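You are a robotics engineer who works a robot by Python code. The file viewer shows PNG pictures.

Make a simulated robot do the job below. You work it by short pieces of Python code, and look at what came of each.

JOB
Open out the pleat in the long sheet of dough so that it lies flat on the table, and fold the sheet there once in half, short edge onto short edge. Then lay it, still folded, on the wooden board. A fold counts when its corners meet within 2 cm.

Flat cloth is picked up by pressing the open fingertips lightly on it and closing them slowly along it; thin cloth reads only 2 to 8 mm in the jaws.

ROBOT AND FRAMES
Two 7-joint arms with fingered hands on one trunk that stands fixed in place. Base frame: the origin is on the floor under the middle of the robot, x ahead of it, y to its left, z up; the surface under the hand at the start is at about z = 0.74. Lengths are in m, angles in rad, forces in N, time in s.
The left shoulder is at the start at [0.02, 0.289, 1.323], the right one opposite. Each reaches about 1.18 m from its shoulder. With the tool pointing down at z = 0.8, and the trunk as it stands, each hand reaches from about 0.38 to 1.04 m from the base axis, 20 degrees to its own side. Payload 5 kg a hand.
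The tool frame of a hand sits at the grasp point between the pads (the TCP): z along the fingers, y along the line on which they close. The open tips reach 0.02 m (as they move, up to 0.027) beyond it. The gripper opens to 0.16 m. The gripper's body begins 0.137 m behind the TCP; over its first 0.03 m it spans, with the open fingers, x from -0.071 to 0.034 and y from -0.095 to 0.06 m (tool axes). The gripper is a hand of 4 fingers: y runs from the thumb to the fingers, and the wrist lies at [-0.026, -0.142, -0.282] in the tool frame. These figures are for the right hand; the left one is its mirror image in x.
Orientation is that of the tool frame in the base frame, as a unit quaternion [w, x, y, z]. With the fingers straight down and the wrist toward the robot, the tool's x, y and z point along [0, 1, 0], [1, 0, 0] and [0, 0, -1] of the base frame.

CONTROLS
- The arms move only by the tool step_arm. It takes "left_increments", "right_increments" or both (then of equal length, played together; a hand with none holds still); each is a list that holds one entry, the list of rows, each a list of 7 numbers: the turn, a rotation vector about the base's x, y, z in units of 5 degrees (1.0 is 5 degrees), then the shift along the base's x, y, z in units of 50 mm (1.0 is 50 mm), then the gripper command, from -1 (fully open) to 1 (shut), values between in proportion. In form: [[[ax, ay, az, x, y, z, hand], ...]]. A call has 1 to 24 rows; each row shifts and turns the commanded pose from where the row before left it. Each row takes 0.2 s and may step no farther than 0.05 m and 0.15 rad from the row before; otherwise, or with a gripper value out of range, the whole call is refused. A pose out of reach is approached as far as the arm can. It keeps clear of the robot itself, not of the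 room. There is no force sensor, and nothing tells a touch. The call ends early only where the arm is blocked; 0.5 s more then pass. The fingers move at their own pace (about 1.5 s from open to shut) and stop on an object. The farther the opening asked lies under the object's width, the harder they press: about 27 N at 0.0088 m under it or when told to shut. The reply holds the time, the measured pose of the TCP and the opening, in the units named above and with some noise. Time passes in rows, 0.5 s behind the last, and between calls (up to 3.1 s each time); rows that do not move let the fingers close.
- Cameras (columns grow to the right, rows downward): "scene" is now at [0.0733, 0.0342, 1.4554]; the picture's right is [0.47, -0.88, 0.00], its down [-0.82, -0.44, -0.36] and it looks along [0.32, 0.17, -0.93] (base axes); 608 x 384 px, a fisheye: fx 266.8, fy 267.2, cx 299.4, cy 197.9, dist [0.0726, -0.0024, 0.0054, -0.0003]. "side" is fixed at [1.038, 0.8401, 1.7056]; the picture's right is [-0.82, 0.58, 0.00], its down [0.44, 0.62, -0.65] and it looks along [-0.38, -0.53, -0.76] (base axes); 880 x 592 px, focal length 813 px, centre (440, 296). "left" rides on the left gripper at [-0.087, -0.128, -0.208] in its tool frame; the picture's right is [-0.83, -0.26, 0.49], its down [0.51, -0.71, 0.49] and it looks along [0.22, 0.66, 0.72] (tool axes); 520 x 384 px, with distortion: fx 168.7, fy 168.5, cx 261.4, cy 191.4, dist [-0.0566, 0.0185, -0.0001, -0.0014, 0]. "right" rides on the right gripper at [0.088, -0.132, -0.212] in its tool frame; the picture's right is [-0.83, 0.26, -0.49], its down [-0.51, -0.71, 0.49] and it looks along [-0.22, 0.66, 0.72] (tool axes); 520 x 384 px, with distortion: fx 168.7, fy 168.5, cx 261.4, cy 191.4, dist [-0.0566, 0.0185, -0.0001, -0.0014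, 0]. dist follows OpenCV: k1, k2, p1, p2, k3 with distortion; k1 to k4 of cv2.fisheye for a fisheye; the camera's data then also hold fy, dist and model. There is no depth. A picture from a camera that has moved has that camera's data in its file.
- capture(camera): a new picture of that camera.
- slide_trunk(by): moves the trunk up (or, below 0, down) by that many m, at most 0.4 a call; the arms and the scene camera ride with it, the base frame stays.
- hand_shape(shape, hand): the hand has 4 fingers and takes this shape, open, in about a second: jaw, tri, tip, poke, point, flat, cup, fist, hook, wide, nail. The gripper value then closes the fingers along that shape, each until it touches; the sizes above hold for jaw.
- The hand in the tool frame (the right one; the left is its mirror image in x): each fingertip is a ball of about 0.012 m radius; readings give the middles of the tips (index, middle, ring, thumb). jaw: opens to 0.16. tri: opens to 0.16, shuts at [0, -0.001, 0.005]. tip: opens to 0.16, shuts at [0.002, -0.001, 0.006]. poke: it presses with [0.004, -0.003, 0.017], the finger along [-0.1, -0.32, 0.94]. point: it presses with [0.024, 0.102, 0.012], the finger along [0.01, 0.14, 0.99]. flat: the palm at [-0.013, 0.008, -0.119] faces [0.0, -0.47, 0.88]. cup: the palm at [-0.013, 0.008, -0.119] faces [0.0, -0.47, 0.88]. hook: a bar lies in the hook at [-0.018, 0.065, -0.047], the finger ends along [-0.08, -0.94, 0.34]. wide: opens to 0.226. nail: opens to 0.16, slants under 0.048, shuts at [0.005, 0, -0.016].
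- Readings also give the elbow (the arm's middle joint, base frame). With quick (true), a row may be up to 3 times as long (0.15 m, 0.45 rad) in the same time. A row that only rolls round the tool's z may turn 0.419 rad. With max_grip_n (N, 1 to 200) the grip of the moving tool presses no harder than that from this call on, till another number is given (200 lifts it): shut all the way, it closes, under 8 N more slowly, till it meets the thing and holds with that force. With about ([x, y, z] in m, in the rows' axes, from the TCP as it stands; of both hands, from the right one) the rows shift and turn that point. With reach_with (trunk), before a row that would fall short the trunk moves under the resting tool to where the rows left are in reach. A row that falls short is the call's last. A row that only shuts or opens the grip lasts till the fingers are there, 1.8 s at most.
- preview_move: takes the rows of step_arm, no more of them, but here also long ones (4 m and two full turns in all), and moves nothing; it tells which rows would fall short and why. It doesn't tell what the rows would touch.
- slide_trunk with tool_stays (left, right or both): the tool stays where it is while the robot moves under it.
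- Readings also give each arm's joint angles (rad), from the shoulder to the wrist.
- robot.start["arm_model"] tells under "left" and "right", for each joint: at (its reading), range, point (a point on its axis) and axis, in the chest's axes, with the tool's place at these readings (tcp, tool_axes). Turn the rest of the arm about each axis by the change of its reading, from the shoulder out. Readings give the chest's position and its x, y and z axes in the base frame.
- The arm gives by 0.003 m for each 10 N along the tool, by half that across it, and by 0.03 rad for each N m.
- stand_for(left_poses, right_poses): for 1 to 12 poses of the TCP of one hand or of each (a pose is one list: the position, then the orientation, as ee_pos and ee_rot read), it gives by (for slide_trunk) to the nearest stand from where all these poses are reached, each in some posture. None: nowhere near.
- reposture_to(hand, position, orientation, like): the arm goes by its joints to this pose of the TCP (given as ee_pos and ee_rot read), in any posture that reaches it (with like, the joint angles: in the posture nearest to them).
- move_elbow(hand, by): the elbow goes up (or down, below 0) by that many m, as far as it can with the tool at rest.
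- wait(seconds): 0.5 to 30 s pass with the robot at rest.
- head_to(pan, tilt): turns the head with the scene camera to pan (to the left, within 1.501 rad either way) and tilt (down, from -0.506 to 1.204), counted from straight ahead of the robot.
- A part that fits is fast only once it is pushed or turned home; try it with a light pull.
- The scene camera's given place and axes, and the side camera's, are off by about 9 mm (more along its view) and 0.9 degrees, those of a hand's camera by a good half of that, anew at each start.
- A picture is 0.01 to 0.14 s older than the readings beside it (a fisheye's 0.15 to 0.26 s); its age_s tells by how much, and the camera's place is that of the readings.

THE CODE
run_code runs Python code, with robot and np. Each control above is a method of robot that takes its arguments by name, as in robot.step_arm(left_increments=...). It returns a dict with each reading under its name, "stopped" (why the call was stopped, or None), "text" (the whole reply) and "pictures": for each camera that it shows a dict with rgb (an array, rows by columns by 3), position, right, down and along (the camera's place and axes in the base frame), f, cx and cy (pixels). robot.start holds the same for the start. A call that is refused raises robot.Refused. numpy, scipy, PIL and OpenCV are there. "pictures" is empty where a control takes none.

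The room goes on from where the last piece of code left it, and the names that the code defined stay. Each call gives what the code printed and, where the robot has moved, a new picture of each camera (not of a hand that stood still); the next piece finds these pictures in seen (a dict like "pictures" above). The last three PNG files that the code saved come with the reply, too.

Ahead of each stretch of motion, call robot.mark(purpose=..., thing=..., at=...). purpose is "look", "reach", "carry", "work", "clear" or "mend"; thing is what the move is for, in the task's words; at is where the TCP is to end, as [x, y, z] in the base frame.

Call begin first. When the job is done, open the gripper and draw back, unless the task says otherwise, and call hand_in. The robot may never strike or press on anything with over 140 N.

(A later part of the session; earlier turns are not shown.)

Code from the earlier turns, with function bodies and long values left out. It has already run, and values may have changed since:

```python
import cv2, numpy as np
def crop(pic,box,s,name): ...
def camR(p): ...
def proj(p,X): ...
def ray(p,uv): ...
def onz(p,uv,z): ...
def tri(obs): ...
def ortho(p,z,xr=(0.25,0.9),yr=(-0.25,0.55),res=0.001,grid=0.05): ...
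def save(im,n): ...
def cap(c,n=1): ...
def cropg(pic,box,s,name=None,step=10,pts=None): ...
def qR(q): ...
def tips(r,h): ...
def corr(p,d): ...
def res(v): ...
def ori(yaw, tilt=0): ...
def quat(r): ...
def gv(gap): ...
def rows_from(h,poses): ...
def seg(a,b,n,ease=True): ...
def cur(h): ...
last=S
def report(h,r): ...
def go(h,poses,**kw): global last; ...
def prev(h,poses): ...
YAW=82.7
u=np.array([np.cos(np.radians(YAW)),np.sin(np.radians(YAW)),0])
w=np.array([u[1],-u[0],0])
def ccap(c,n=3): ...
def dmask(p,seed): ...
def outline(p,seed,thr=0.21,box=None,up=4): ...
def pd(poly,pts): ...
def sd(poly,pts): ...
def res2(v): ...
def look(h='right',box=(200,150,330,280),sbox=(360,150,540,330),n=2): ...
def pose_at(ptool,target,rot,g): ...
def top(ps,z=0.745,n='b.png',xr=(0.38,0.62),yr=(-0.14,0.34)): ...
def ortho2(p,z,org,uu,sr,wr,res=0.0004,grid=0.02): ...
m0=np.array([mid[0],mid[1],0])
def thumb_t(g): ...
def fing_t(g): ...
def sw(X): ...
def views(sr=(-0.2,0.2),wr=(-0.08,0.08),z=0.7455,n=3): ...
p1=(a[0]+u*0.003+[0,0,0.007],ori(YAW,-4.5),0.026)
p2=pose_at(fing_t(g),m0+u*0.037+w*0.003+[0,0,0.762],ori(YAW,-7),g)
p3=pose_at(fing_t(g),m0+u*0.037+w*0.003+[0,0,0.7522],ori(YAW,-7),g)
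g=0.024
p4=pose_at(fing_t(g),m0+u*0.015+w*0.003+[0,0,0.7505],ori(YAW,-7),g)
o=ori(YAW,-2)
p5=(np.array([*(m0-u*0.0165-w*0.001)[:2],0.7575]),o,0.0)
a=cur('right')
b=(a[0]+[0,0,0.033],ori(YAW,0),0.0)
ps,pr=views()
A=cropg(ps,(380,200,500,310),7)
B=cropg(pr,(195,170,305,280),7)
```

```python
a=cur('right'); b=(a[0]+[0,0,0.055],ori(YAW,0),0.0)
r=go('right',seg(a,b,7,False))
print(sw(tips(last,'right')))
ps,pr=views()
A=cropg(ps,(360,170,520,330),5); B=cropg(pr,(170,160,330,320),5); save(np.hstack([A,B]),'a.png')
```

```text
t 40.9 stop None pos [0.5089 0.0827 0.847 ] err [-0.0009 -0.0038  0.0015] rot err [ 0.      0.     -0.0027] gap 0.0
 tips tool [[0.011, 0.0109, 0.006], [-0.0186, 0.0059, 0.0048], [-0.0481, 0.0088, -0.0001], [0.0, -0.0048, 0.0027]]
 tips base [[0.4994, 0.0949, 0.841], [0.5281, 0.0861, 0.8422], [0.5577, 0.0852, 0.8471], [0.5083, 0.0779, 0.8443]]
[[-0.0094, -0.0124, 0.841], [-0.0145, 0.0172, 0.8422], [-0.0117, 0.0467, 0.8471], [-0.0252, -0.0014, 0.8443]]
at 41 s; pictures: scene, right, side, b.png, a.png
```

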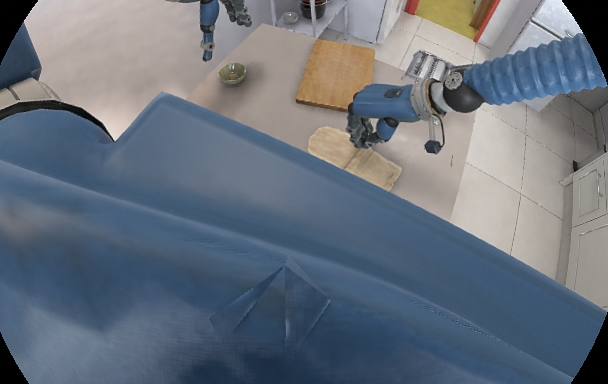

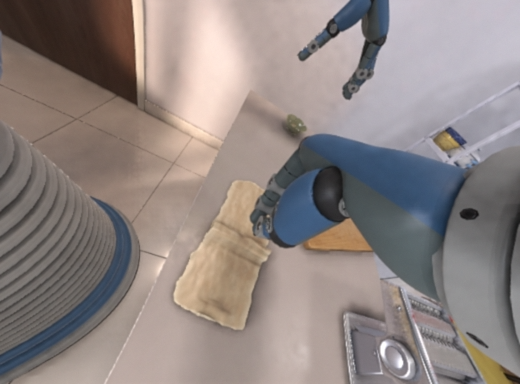

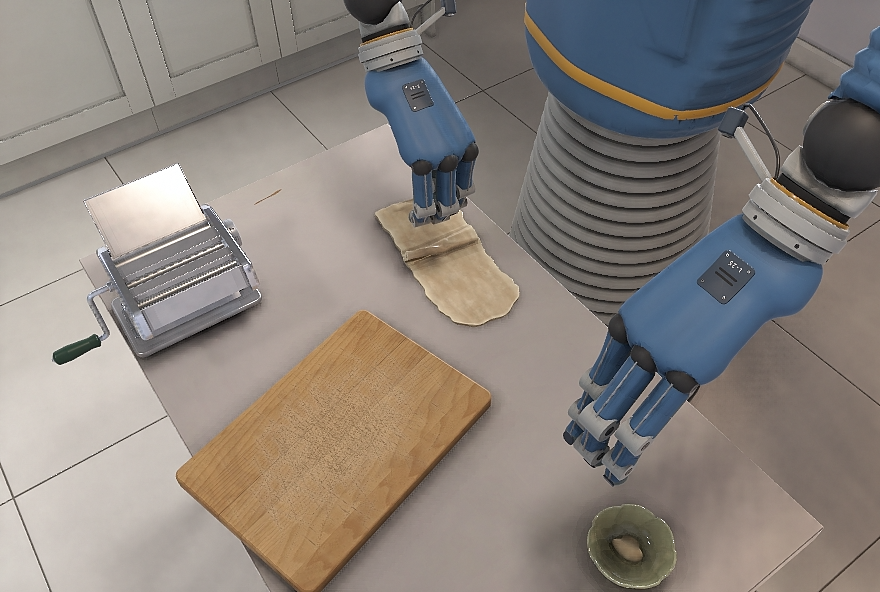

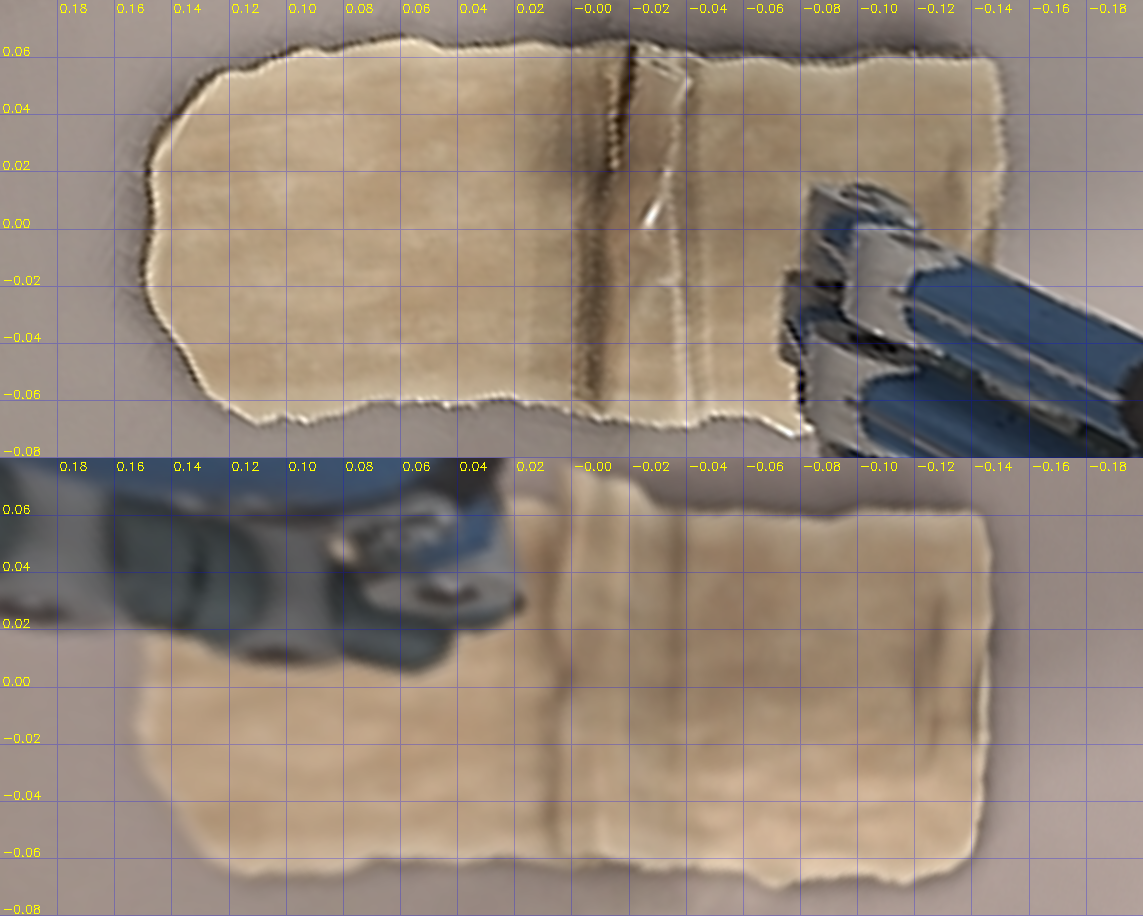

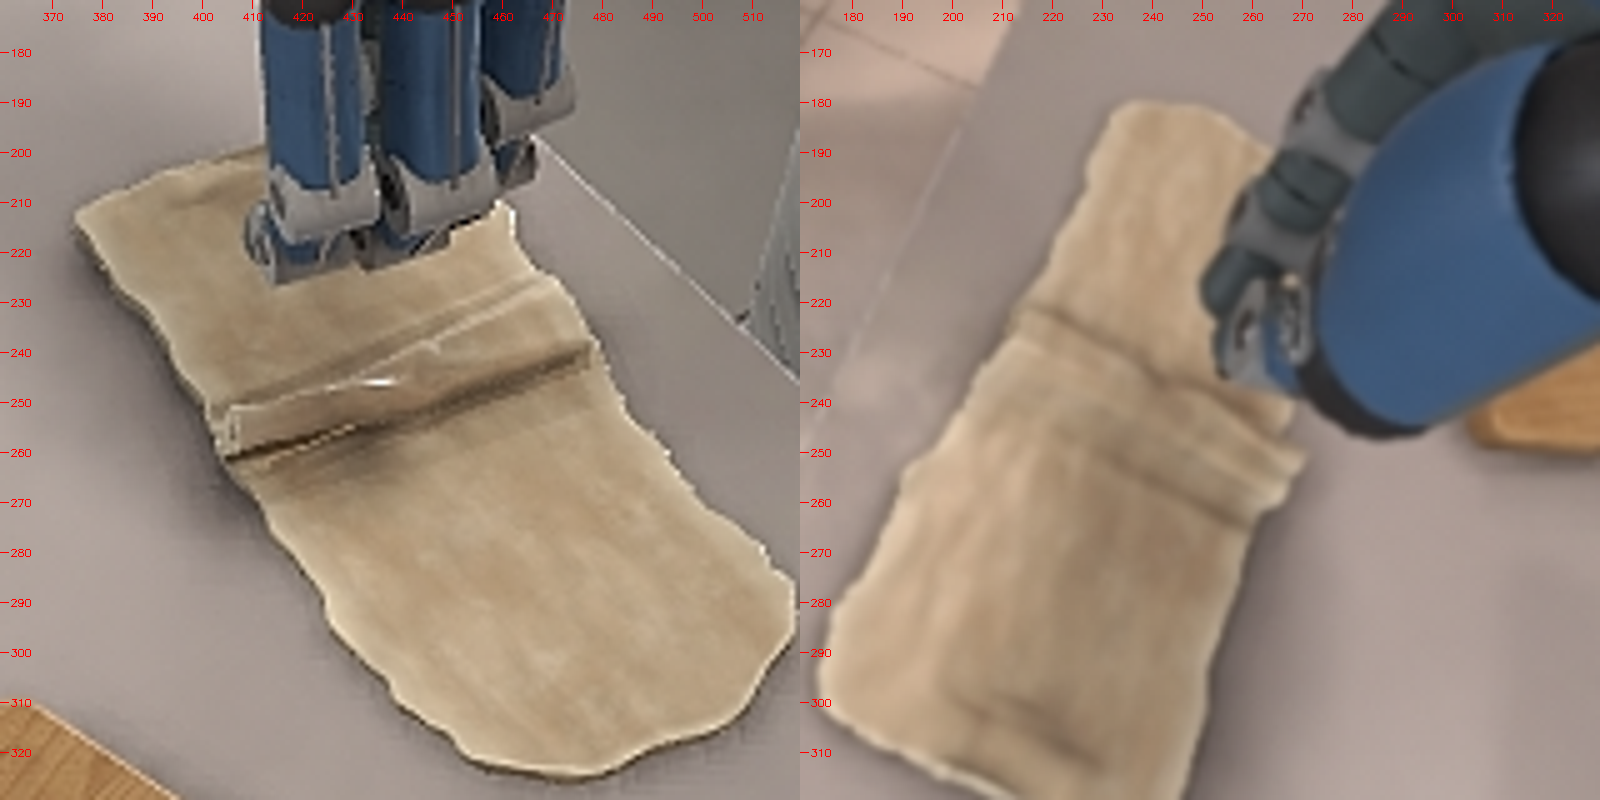

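```python
ps=ccap('side',10); pr=ccap('right',8); pc=ccap('scene',8); pl=ccap('left',8)
A=cropg(ps,(392,238,432,274),20,step=5); B=cropg(ps,(450,215,490,251),20,step=5); save(np.hstack([A,B]),'a.png')
cropg(pr,(195,210,285,280),14,'b.png',step=5)
A=cropg(pc,(335,135,385,185),14,step=5); B=cropg(pl,(470,140,520,190),14,step=5); save(np.hstack([A,B]),'c.png')
print(pr['position'],sw(pr['position']))
```

```text
[ 0.4075 -0.0381  1.0605] [[-0.153, -0.0867, 1.0605]]
at 41 s; pictures: a.png, b.png, c.png
```

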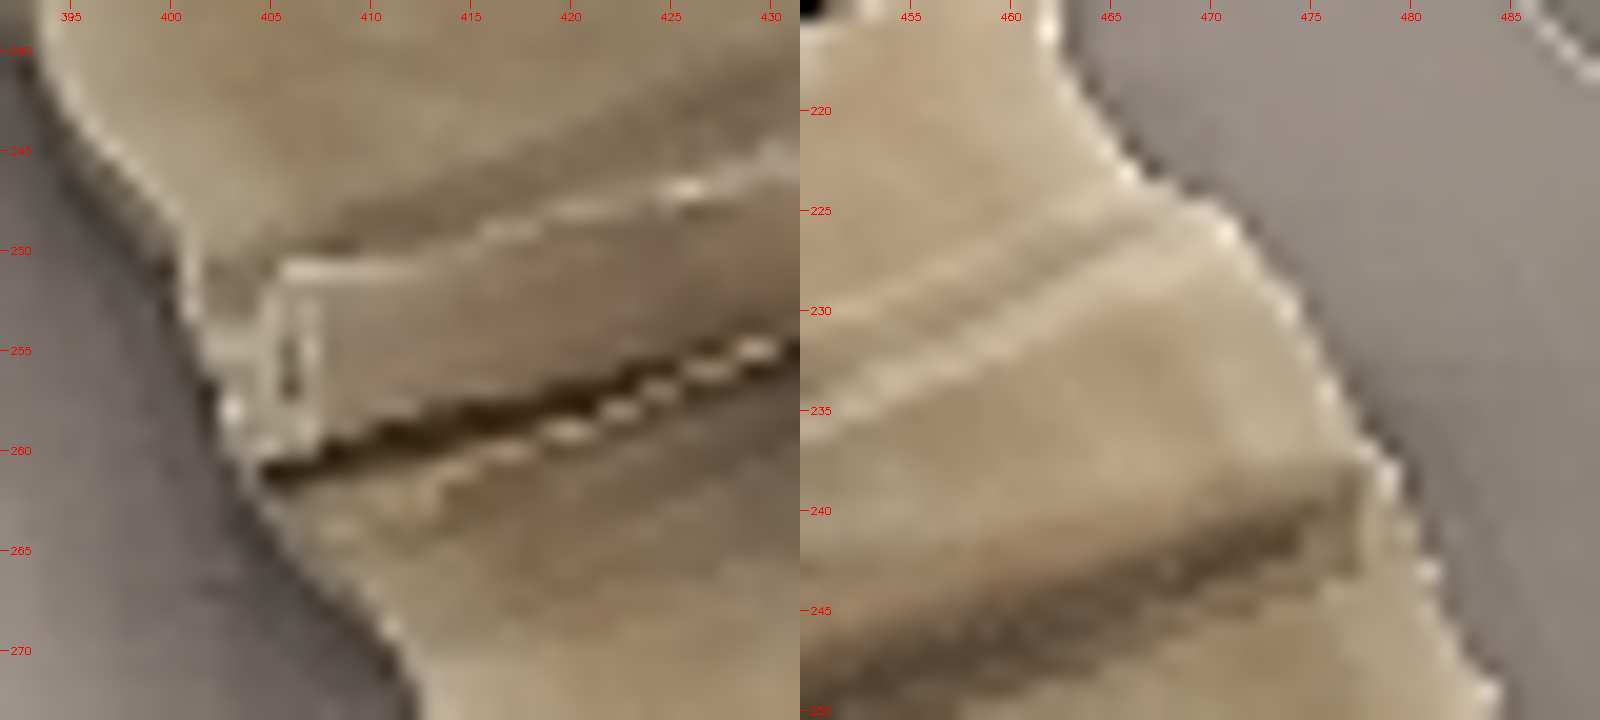

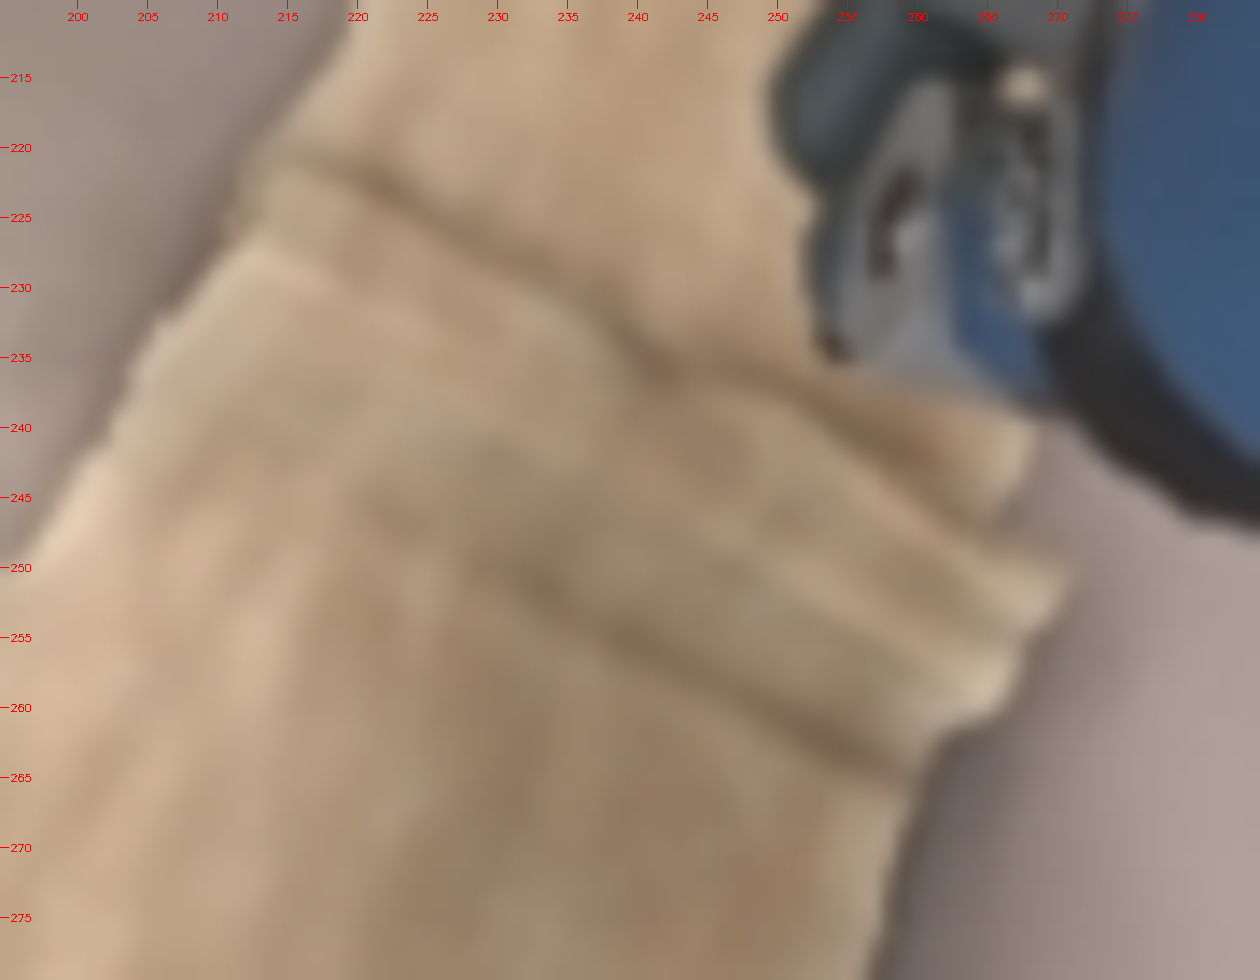

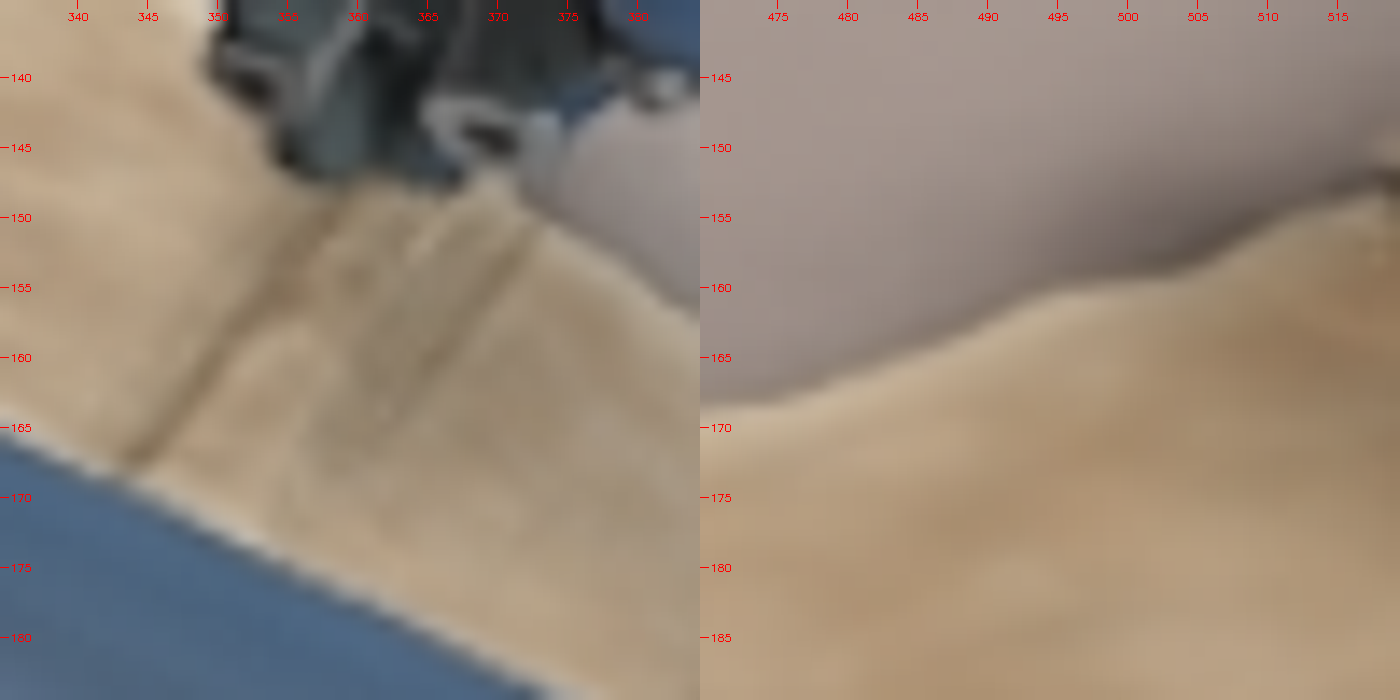

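```python
def two(sf,zf,st,zt,wo=0.0,org=None,uu=None,yaw=None):
    # pose from finger-pair middle at (sf,zf) and thumb at (st,zt) along uu
    org=m0 if org is None else org; uu=u if uu is None else uu; yaw=YAW if yaw is None else yaw
    ww=np.array([uu[1],-uu[0],0])
    d=np.hypot(sf-st,zf-zt); g=max(d-0.0257,0.0)
    f,t=fing_t(g),thumb_t(g)
    tilt=np.degrees(np.arctan2(zf-zt,sf-st)-np.arctan2(-(f[2]-t[2]),f[1]-t[1]))
    o=ori(yaw,tilt)
    return pose_at(f,org+uu*sf+ww*(wo+0.002)+[0,0,zf],o,g)
def walk(pts,**k):
    # pts: list of (n,(sf,zf,st,zt)); linear in tip coordinates
    o=[]; prevp=np.array(pts[0][1],float)
    for n,p in pts[1:]:
        p=np.array(p,float)
        for i in range(1,n+1): o.append(two(*(prevp+(p-prevp)*i/n),**k))
        prevp=p
    return o
q0=(0.014,0.785,-0.048,0.787); q1=(0.014,0.754,-0.048,0.756); q2=(0.014,0.754,-0.109,0.7555)
b=two(*q0); print(b[0],b[2],sw(b[0]+b[1].apply(thumb_t(b[2]))))
robot.mark(purpose='mend',thing='roll in the middle of the sheet of dough',at=two(*q2)[0].tolist())
r=go('right',seg(cur('right'),b,4)+walk([(0,q0),(4,q1),(1,q1),(11,q2)]))
print(sw(tips(last,'right')))
ps,pr=views()
A=cropg(ps,(380,200,500,310),7); B=cropg(pr,(195,170,305,280),7); save(np.hstack([A,B]),'a.png')
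```

```text
[0.5089 0.087  0.7916] 0.03633224967708329 [[-0.048, -0.002, 0.787]]
t 45.4 stop None pos [0.5035 0.0539 0.7632] err [-0.0015 -0.0028  0.0029] rot err [ 0.0009  0.0019 -0.0007] gap 0.1012
 tips tool [[0.0105, 0.0609, 0.0058], [-0.0191, 0.0638, 0.0067], [-0.049, 0.0602, 0.0005], [-0.0001, -0.0655, 0.0047]]
 tips base [[0.5009, 0.1156, 0.7574], [0.5306, 0.1147, 0.7565], [0.5598, 0.1073, 0.7626], [0.4952, -0.0111, 0.7585]]
[[0.0113, -0.0136, 0.7574], [0.0142, 0.016, 0.7565], [0.0106, 0.0459, 0.7626], [-0.1151, -0.0031, 0.7585]]
at 46 s; pictures: scene, right, side, b.png, a.png
```

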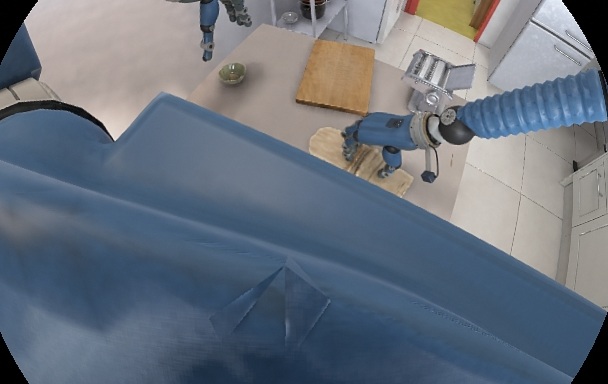

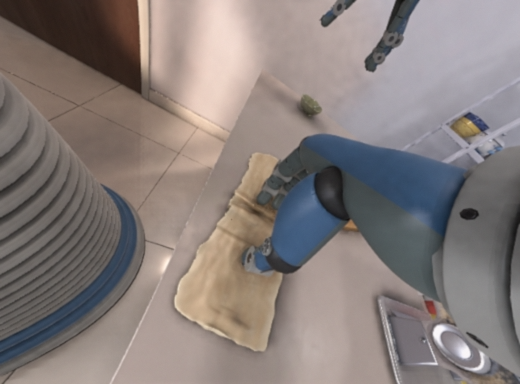

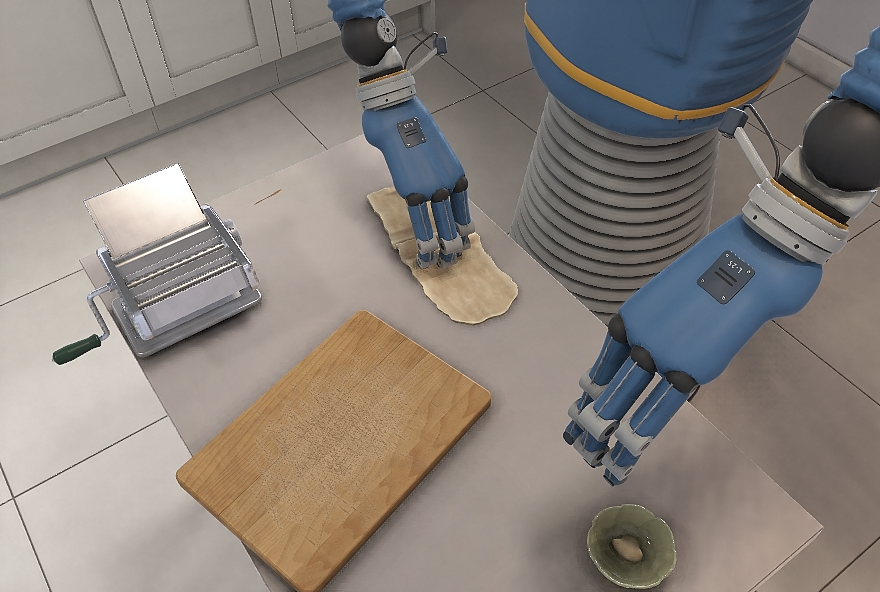

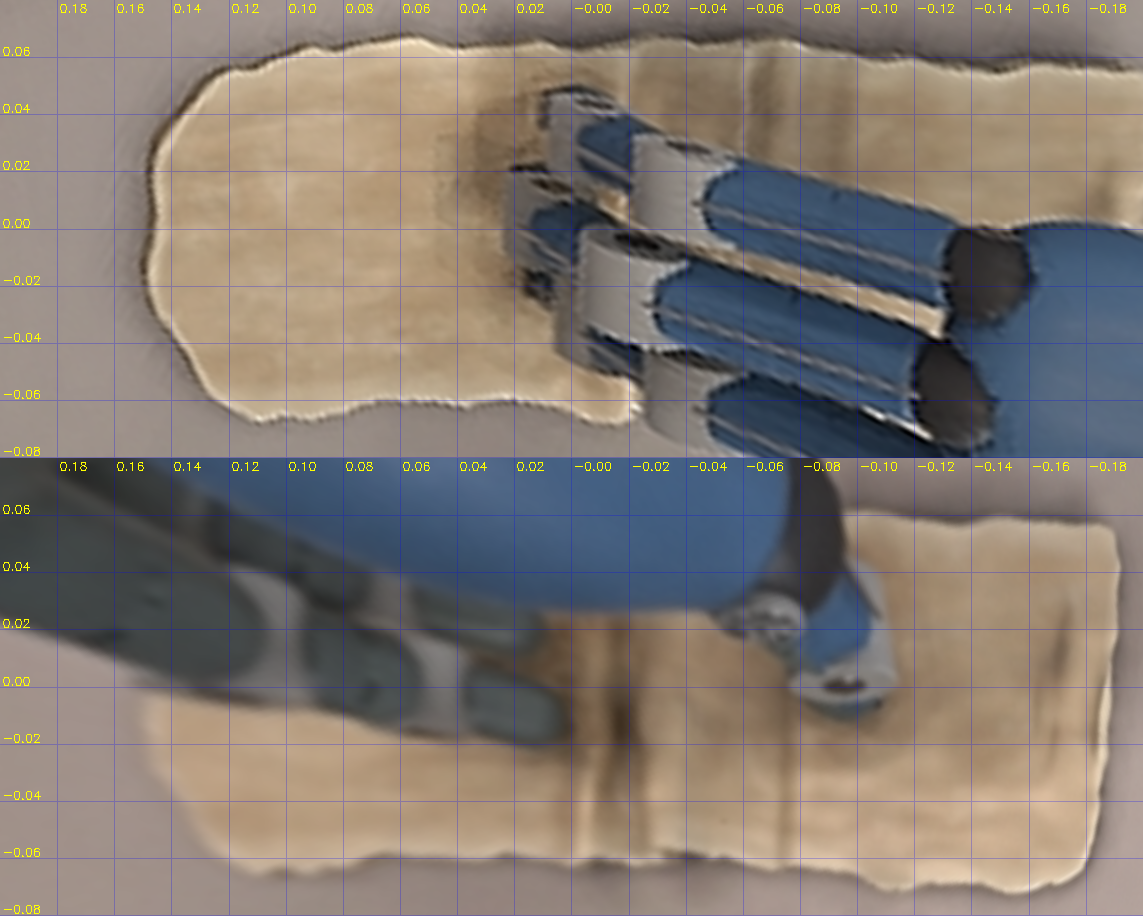

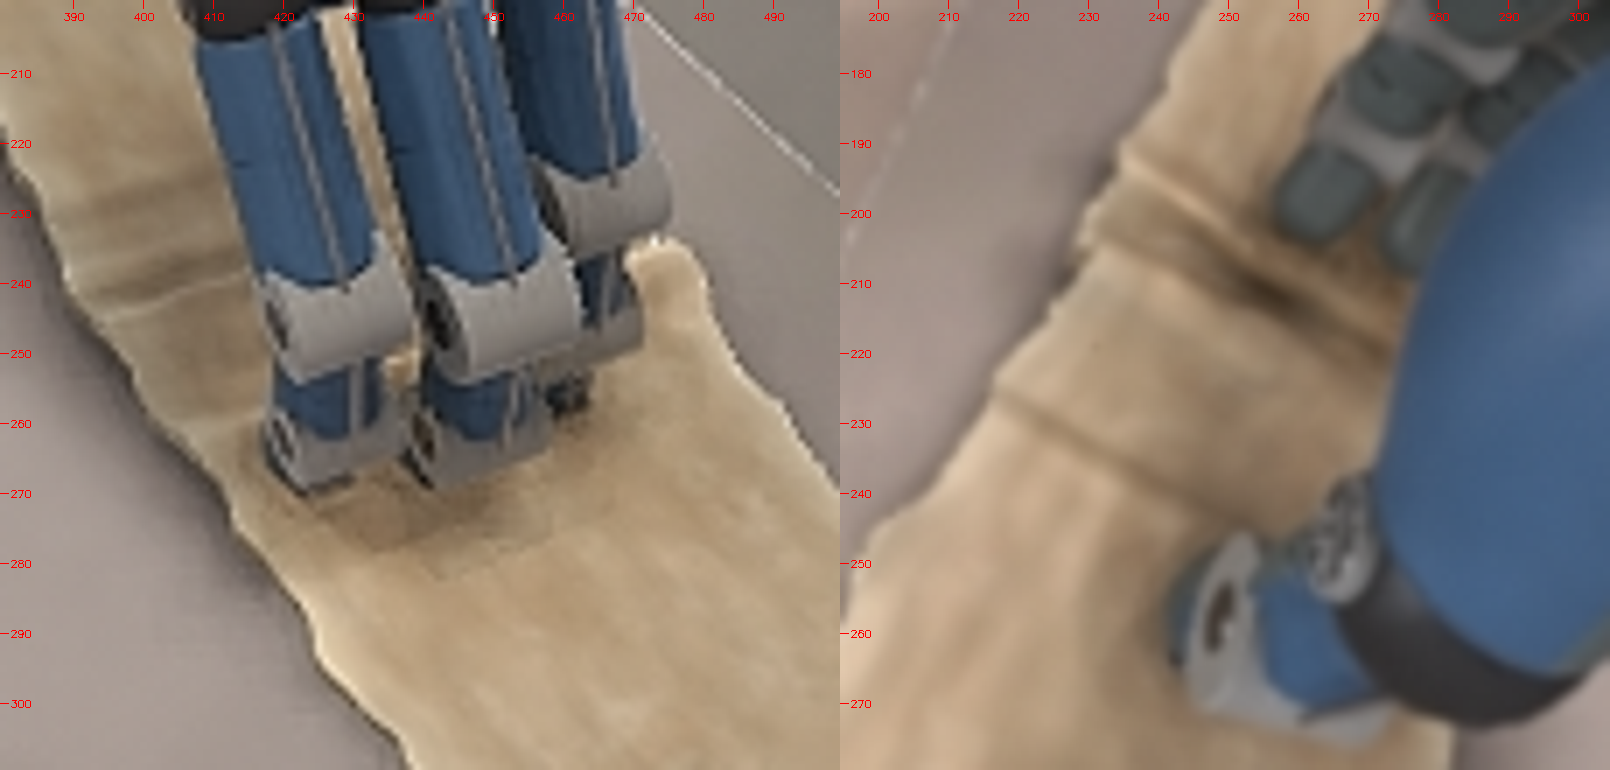

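```python
q3=(0.016,0.7535,-0.135,0.7545)
r=go('right',walk([(0,q2),(7,q3)]))
print(sw(tips(last,'right')))
ps,pr=views(sr=(-0.23,0.17))
A=cropg(ps,(370,195,490,305),7); B=cropg(pr,(195,170,305,280),7); save(np.hstack([A,B]),'a.png')
```

```text
t 48.1 stop None pos [0.5021 0.0412 0.7628] err [-0.0014 -0.0036  0.0032] rot err [-0.0064  0.0046 -0.0007] gap 0.124
 tips tool [[0.0109, 0.0706, 0.0076], [-0.0183, 0.0755, 0.0064], [-0.0489, 0.0715, 0.0007], [-0.0002, -0.0736, 0.0049]]
 tips base [[0.5003, 0.1126, 0.7549], [0.5299, 0.1137, 0.756], [0.5597, 0.1059, 0.7616], [0.4929, -0.0318, 0.7582]]
[[0.0082, -0.0138, 0.7549], [0.0131, 0.0154, 0.756], [0.0091, 0.0461, 0.7616], [-0.136, -0.0028, 0.7582]]
at 48 s; pictures: scene, right, side, b.png, a.png
```

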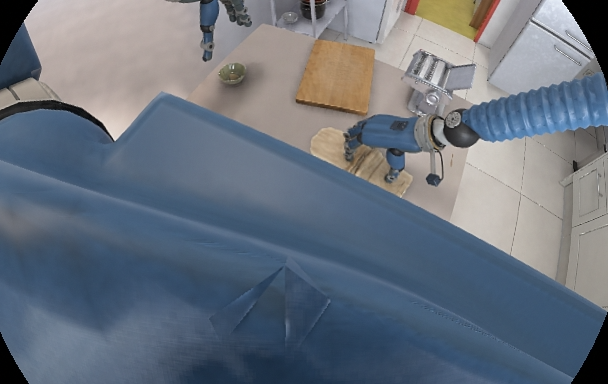

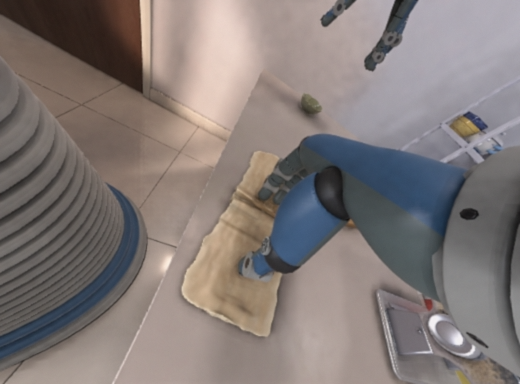

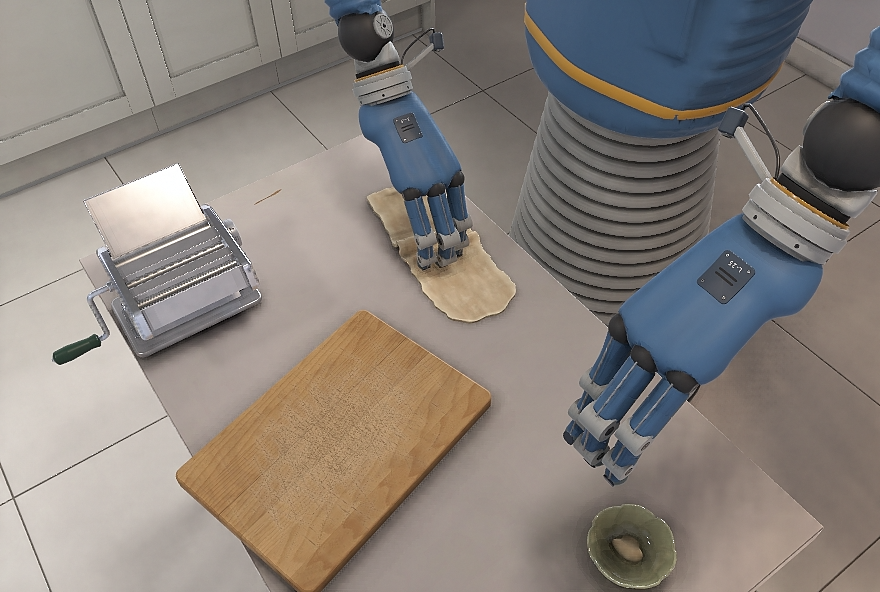

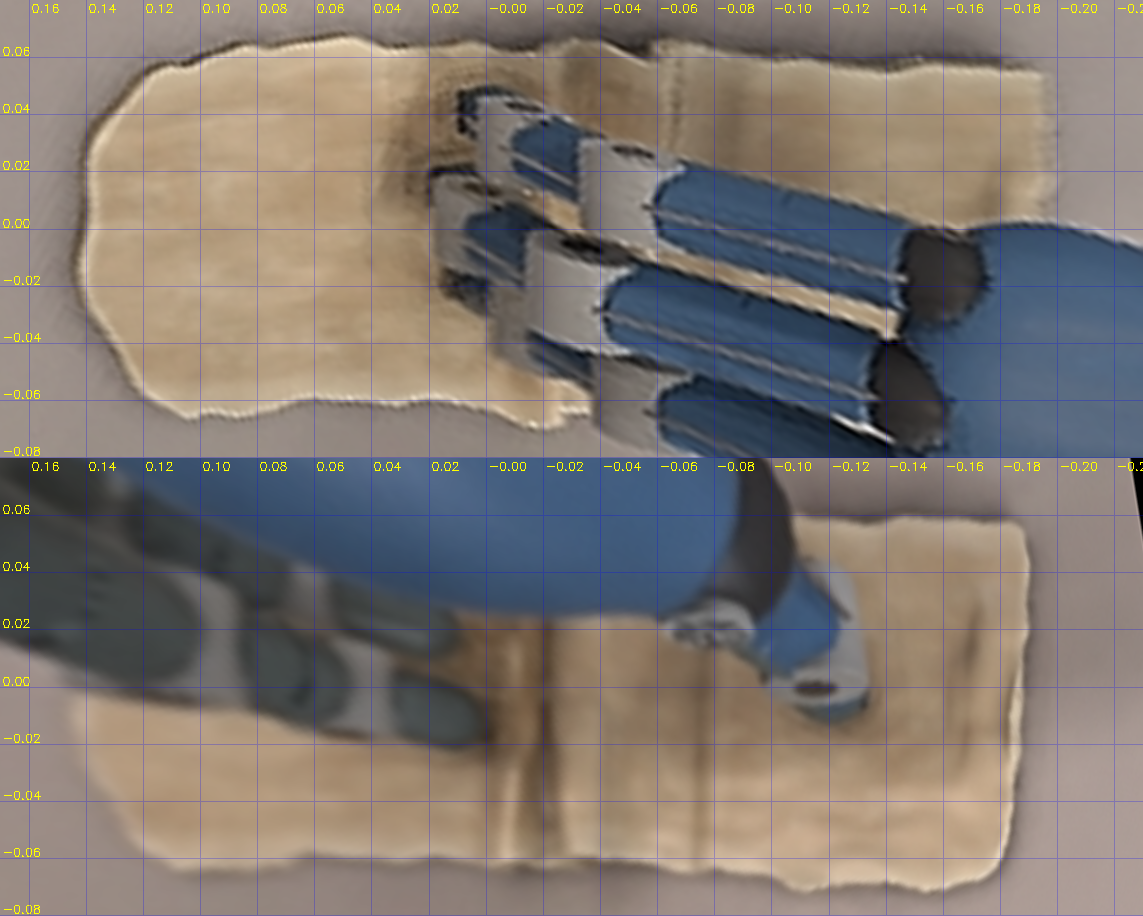

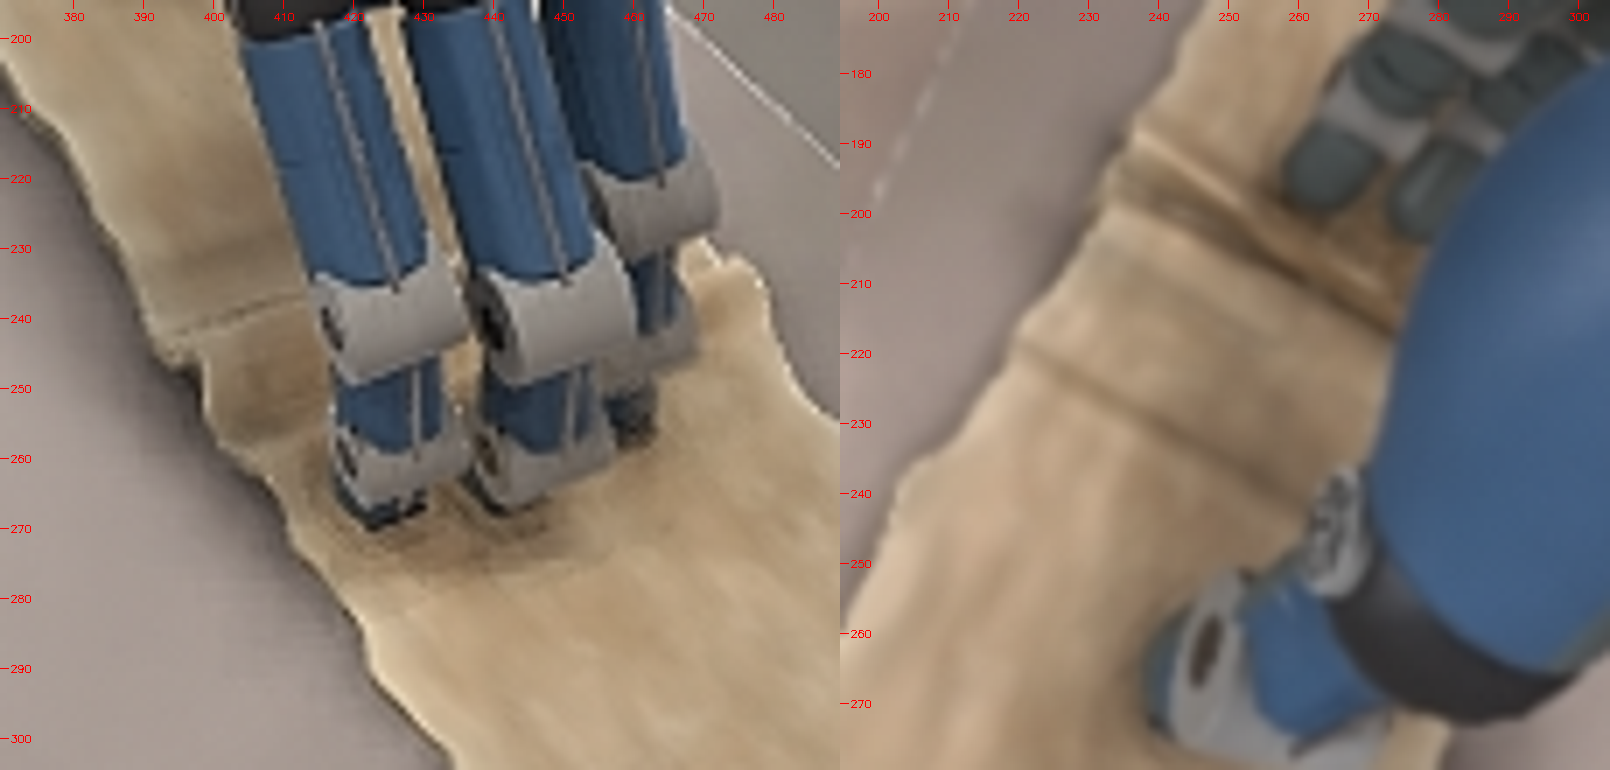

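```python
q4=(0.018,0.764,-0.125,0.767); q5=(0.030,0.764,-0.086,0.766); q6=(0.030,0.752,-0.086,0.7538); q7=(0.012,0.7515,-0.069,0.7535)
robot.mark(purpose='mend',thing='middle of the sheet of dough',at=two(-0.017,0.752,-0.043,0.754)[0].tolist())
r=go('right',walk([(0,q3),(2,q4),(3,q5),(3,q6),(1,q6),(9,q7)]))
print(sw(tips(last,'right')))
ps,pr=views(sr=(-0.23,0.17))
A=cropg(ps,(370,195,490,305),7); B=cropg(pr,(195,170,305,280),7); save(np.hstack([A,B]),'a.png')
```

```text
t 53.1 stop None pos [0.5065 0.0745 0.762 ] err [-0.0009 -0.0011  0.0039] rot err [0.0036 0.0033 0.0013] gap 0.0474
 tips tool [[0.0107, 0.0329, 0.0056], [-0.0188, 0.038, 0.0048], [-0.048, 0.0321, 0.0001], [0.0013, -0.0298, 0.0022]]
 tips base [[0.5, 0.1085, 0.7563], [0.5299, 0.1098, 0.757], [0.5582, 0.1003, 0.7616], [0.5015, 0.0451, 0.7599]]
[[0.0041, -0.0135, 0.7563], [0.0092, 0.016, 0.757], [0.0034, 0.0452, 0.7616], [-0.0586, -0.004, 0.7599]]
at 53 s; pictures: scene, right, side, b.png, a.png
```

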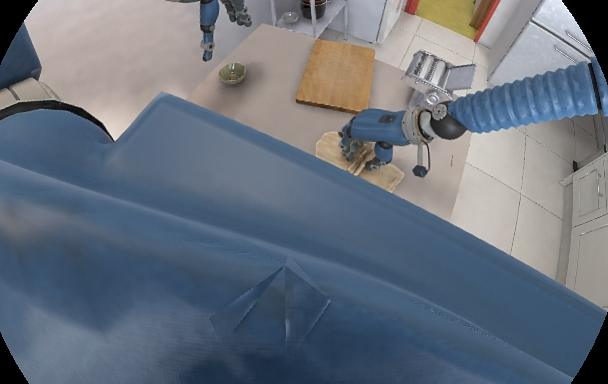

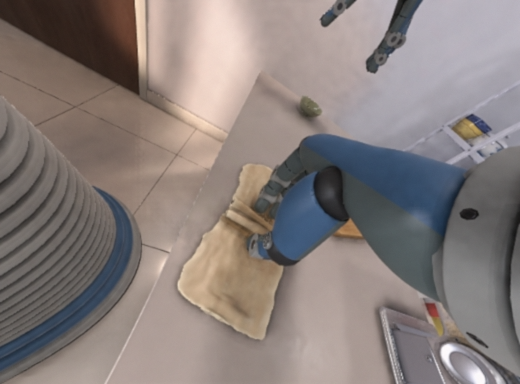

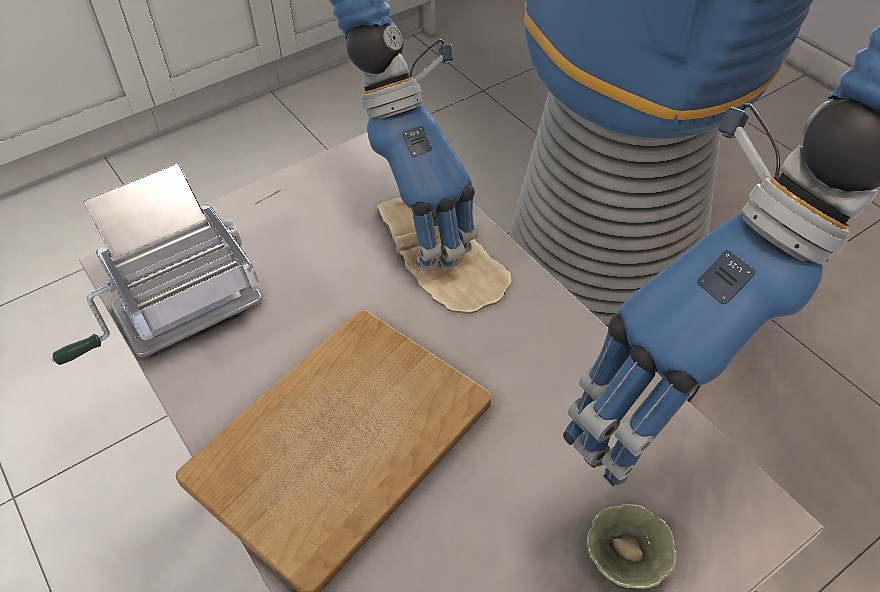

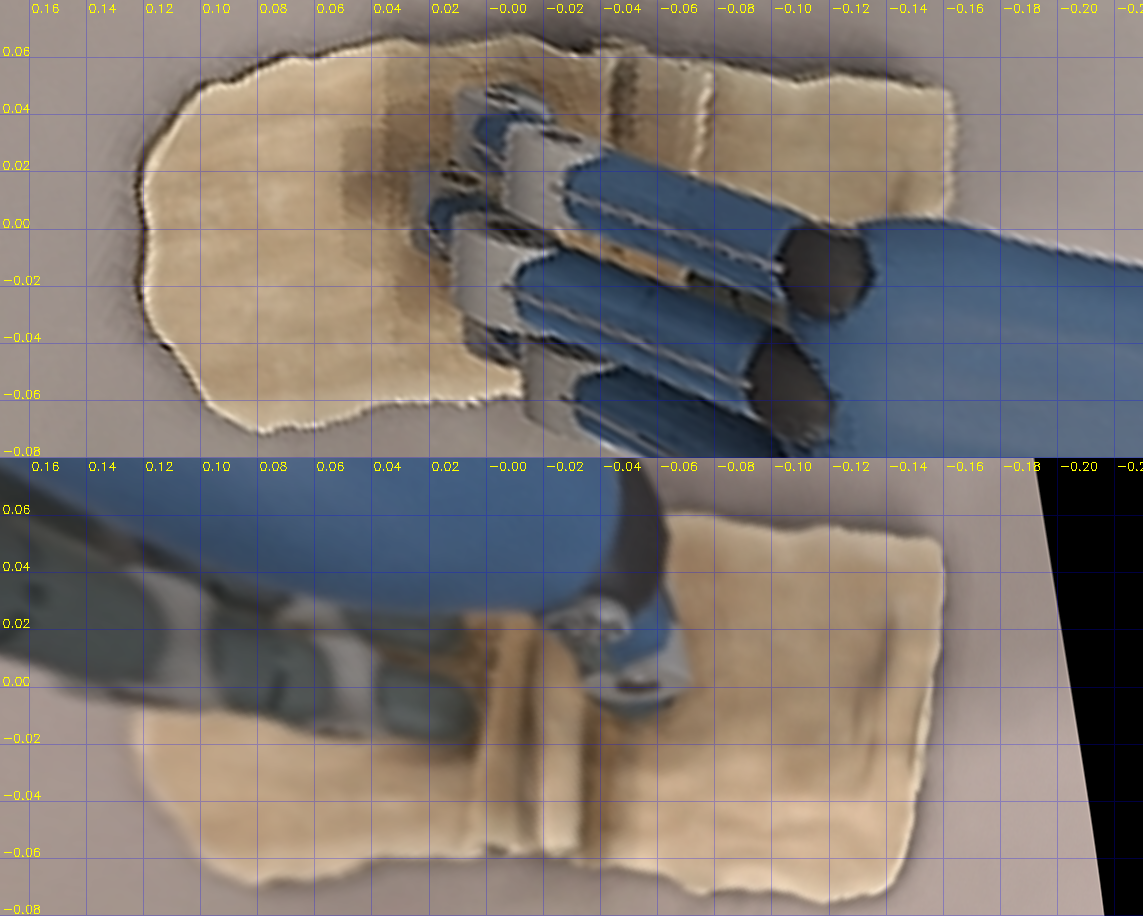

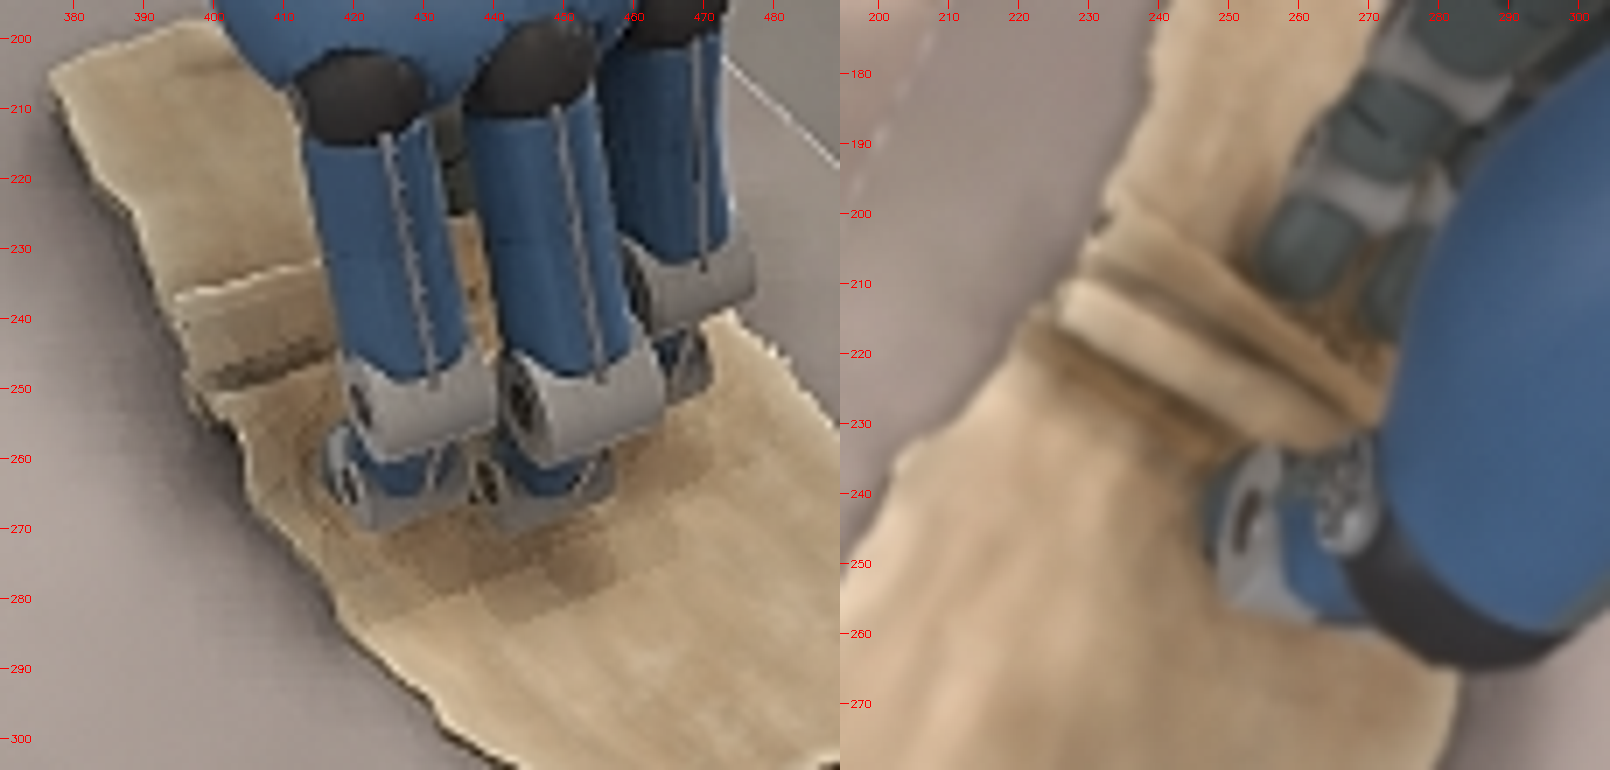

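```python
a=cur('right')
p5=(np.array([*(m0-u*0.0375-w*0.001)[:2],0.7572]),ori(YAW,0),0.0)
print(a[0],p5[0])
robot.mark(purpose='reach',thing='middle of the sheet of dough',at=p5[0].tolist())
r=go('right',seg(a,p5,11,False)+[p5])
print(sw(tips(last,'right')))
ps,pr=views(sr=(-0.23,0.17))
A=cropg(ps,(370,195,490,305),7); B=cropg(pr,(195,170,305,280),7); save(np.hstack([A,B]),'a.png')
```

```text
[0.5074 0.0756 0.7581] [0.5071 0.0656 0.7572]
t 56.3 stop None pos [0.5067 0.0647 0.7619] err [-0.0004 -0.0009  0.0047] rot err [0.0044 0.0057 0.0013] gap 0.0162
 tips tool [[0.0095, 0.0203, 0.0063], [-0.0185, 0.0198, 0.0048], [-0.0476, 0.0164, -0.0004], [0.002, -0.011, 0.0014]]
 tips base [[0.4998, 0.0861, 0.7557], [0.5275, 0.082, 0.7571], [0.556, 0.075, 0.7621], [0.5033, 0.054, 0.7605]]
[[-0.0182, -0.0109, 0.7557], [-0.0187, 0.0171, 0.7571], [-0.022, 0.0463, 0.7621], [-0.0495, -0.0033, 0.7605]]
at 56 s; pictures: scene, right, side, b.png, a.png
```

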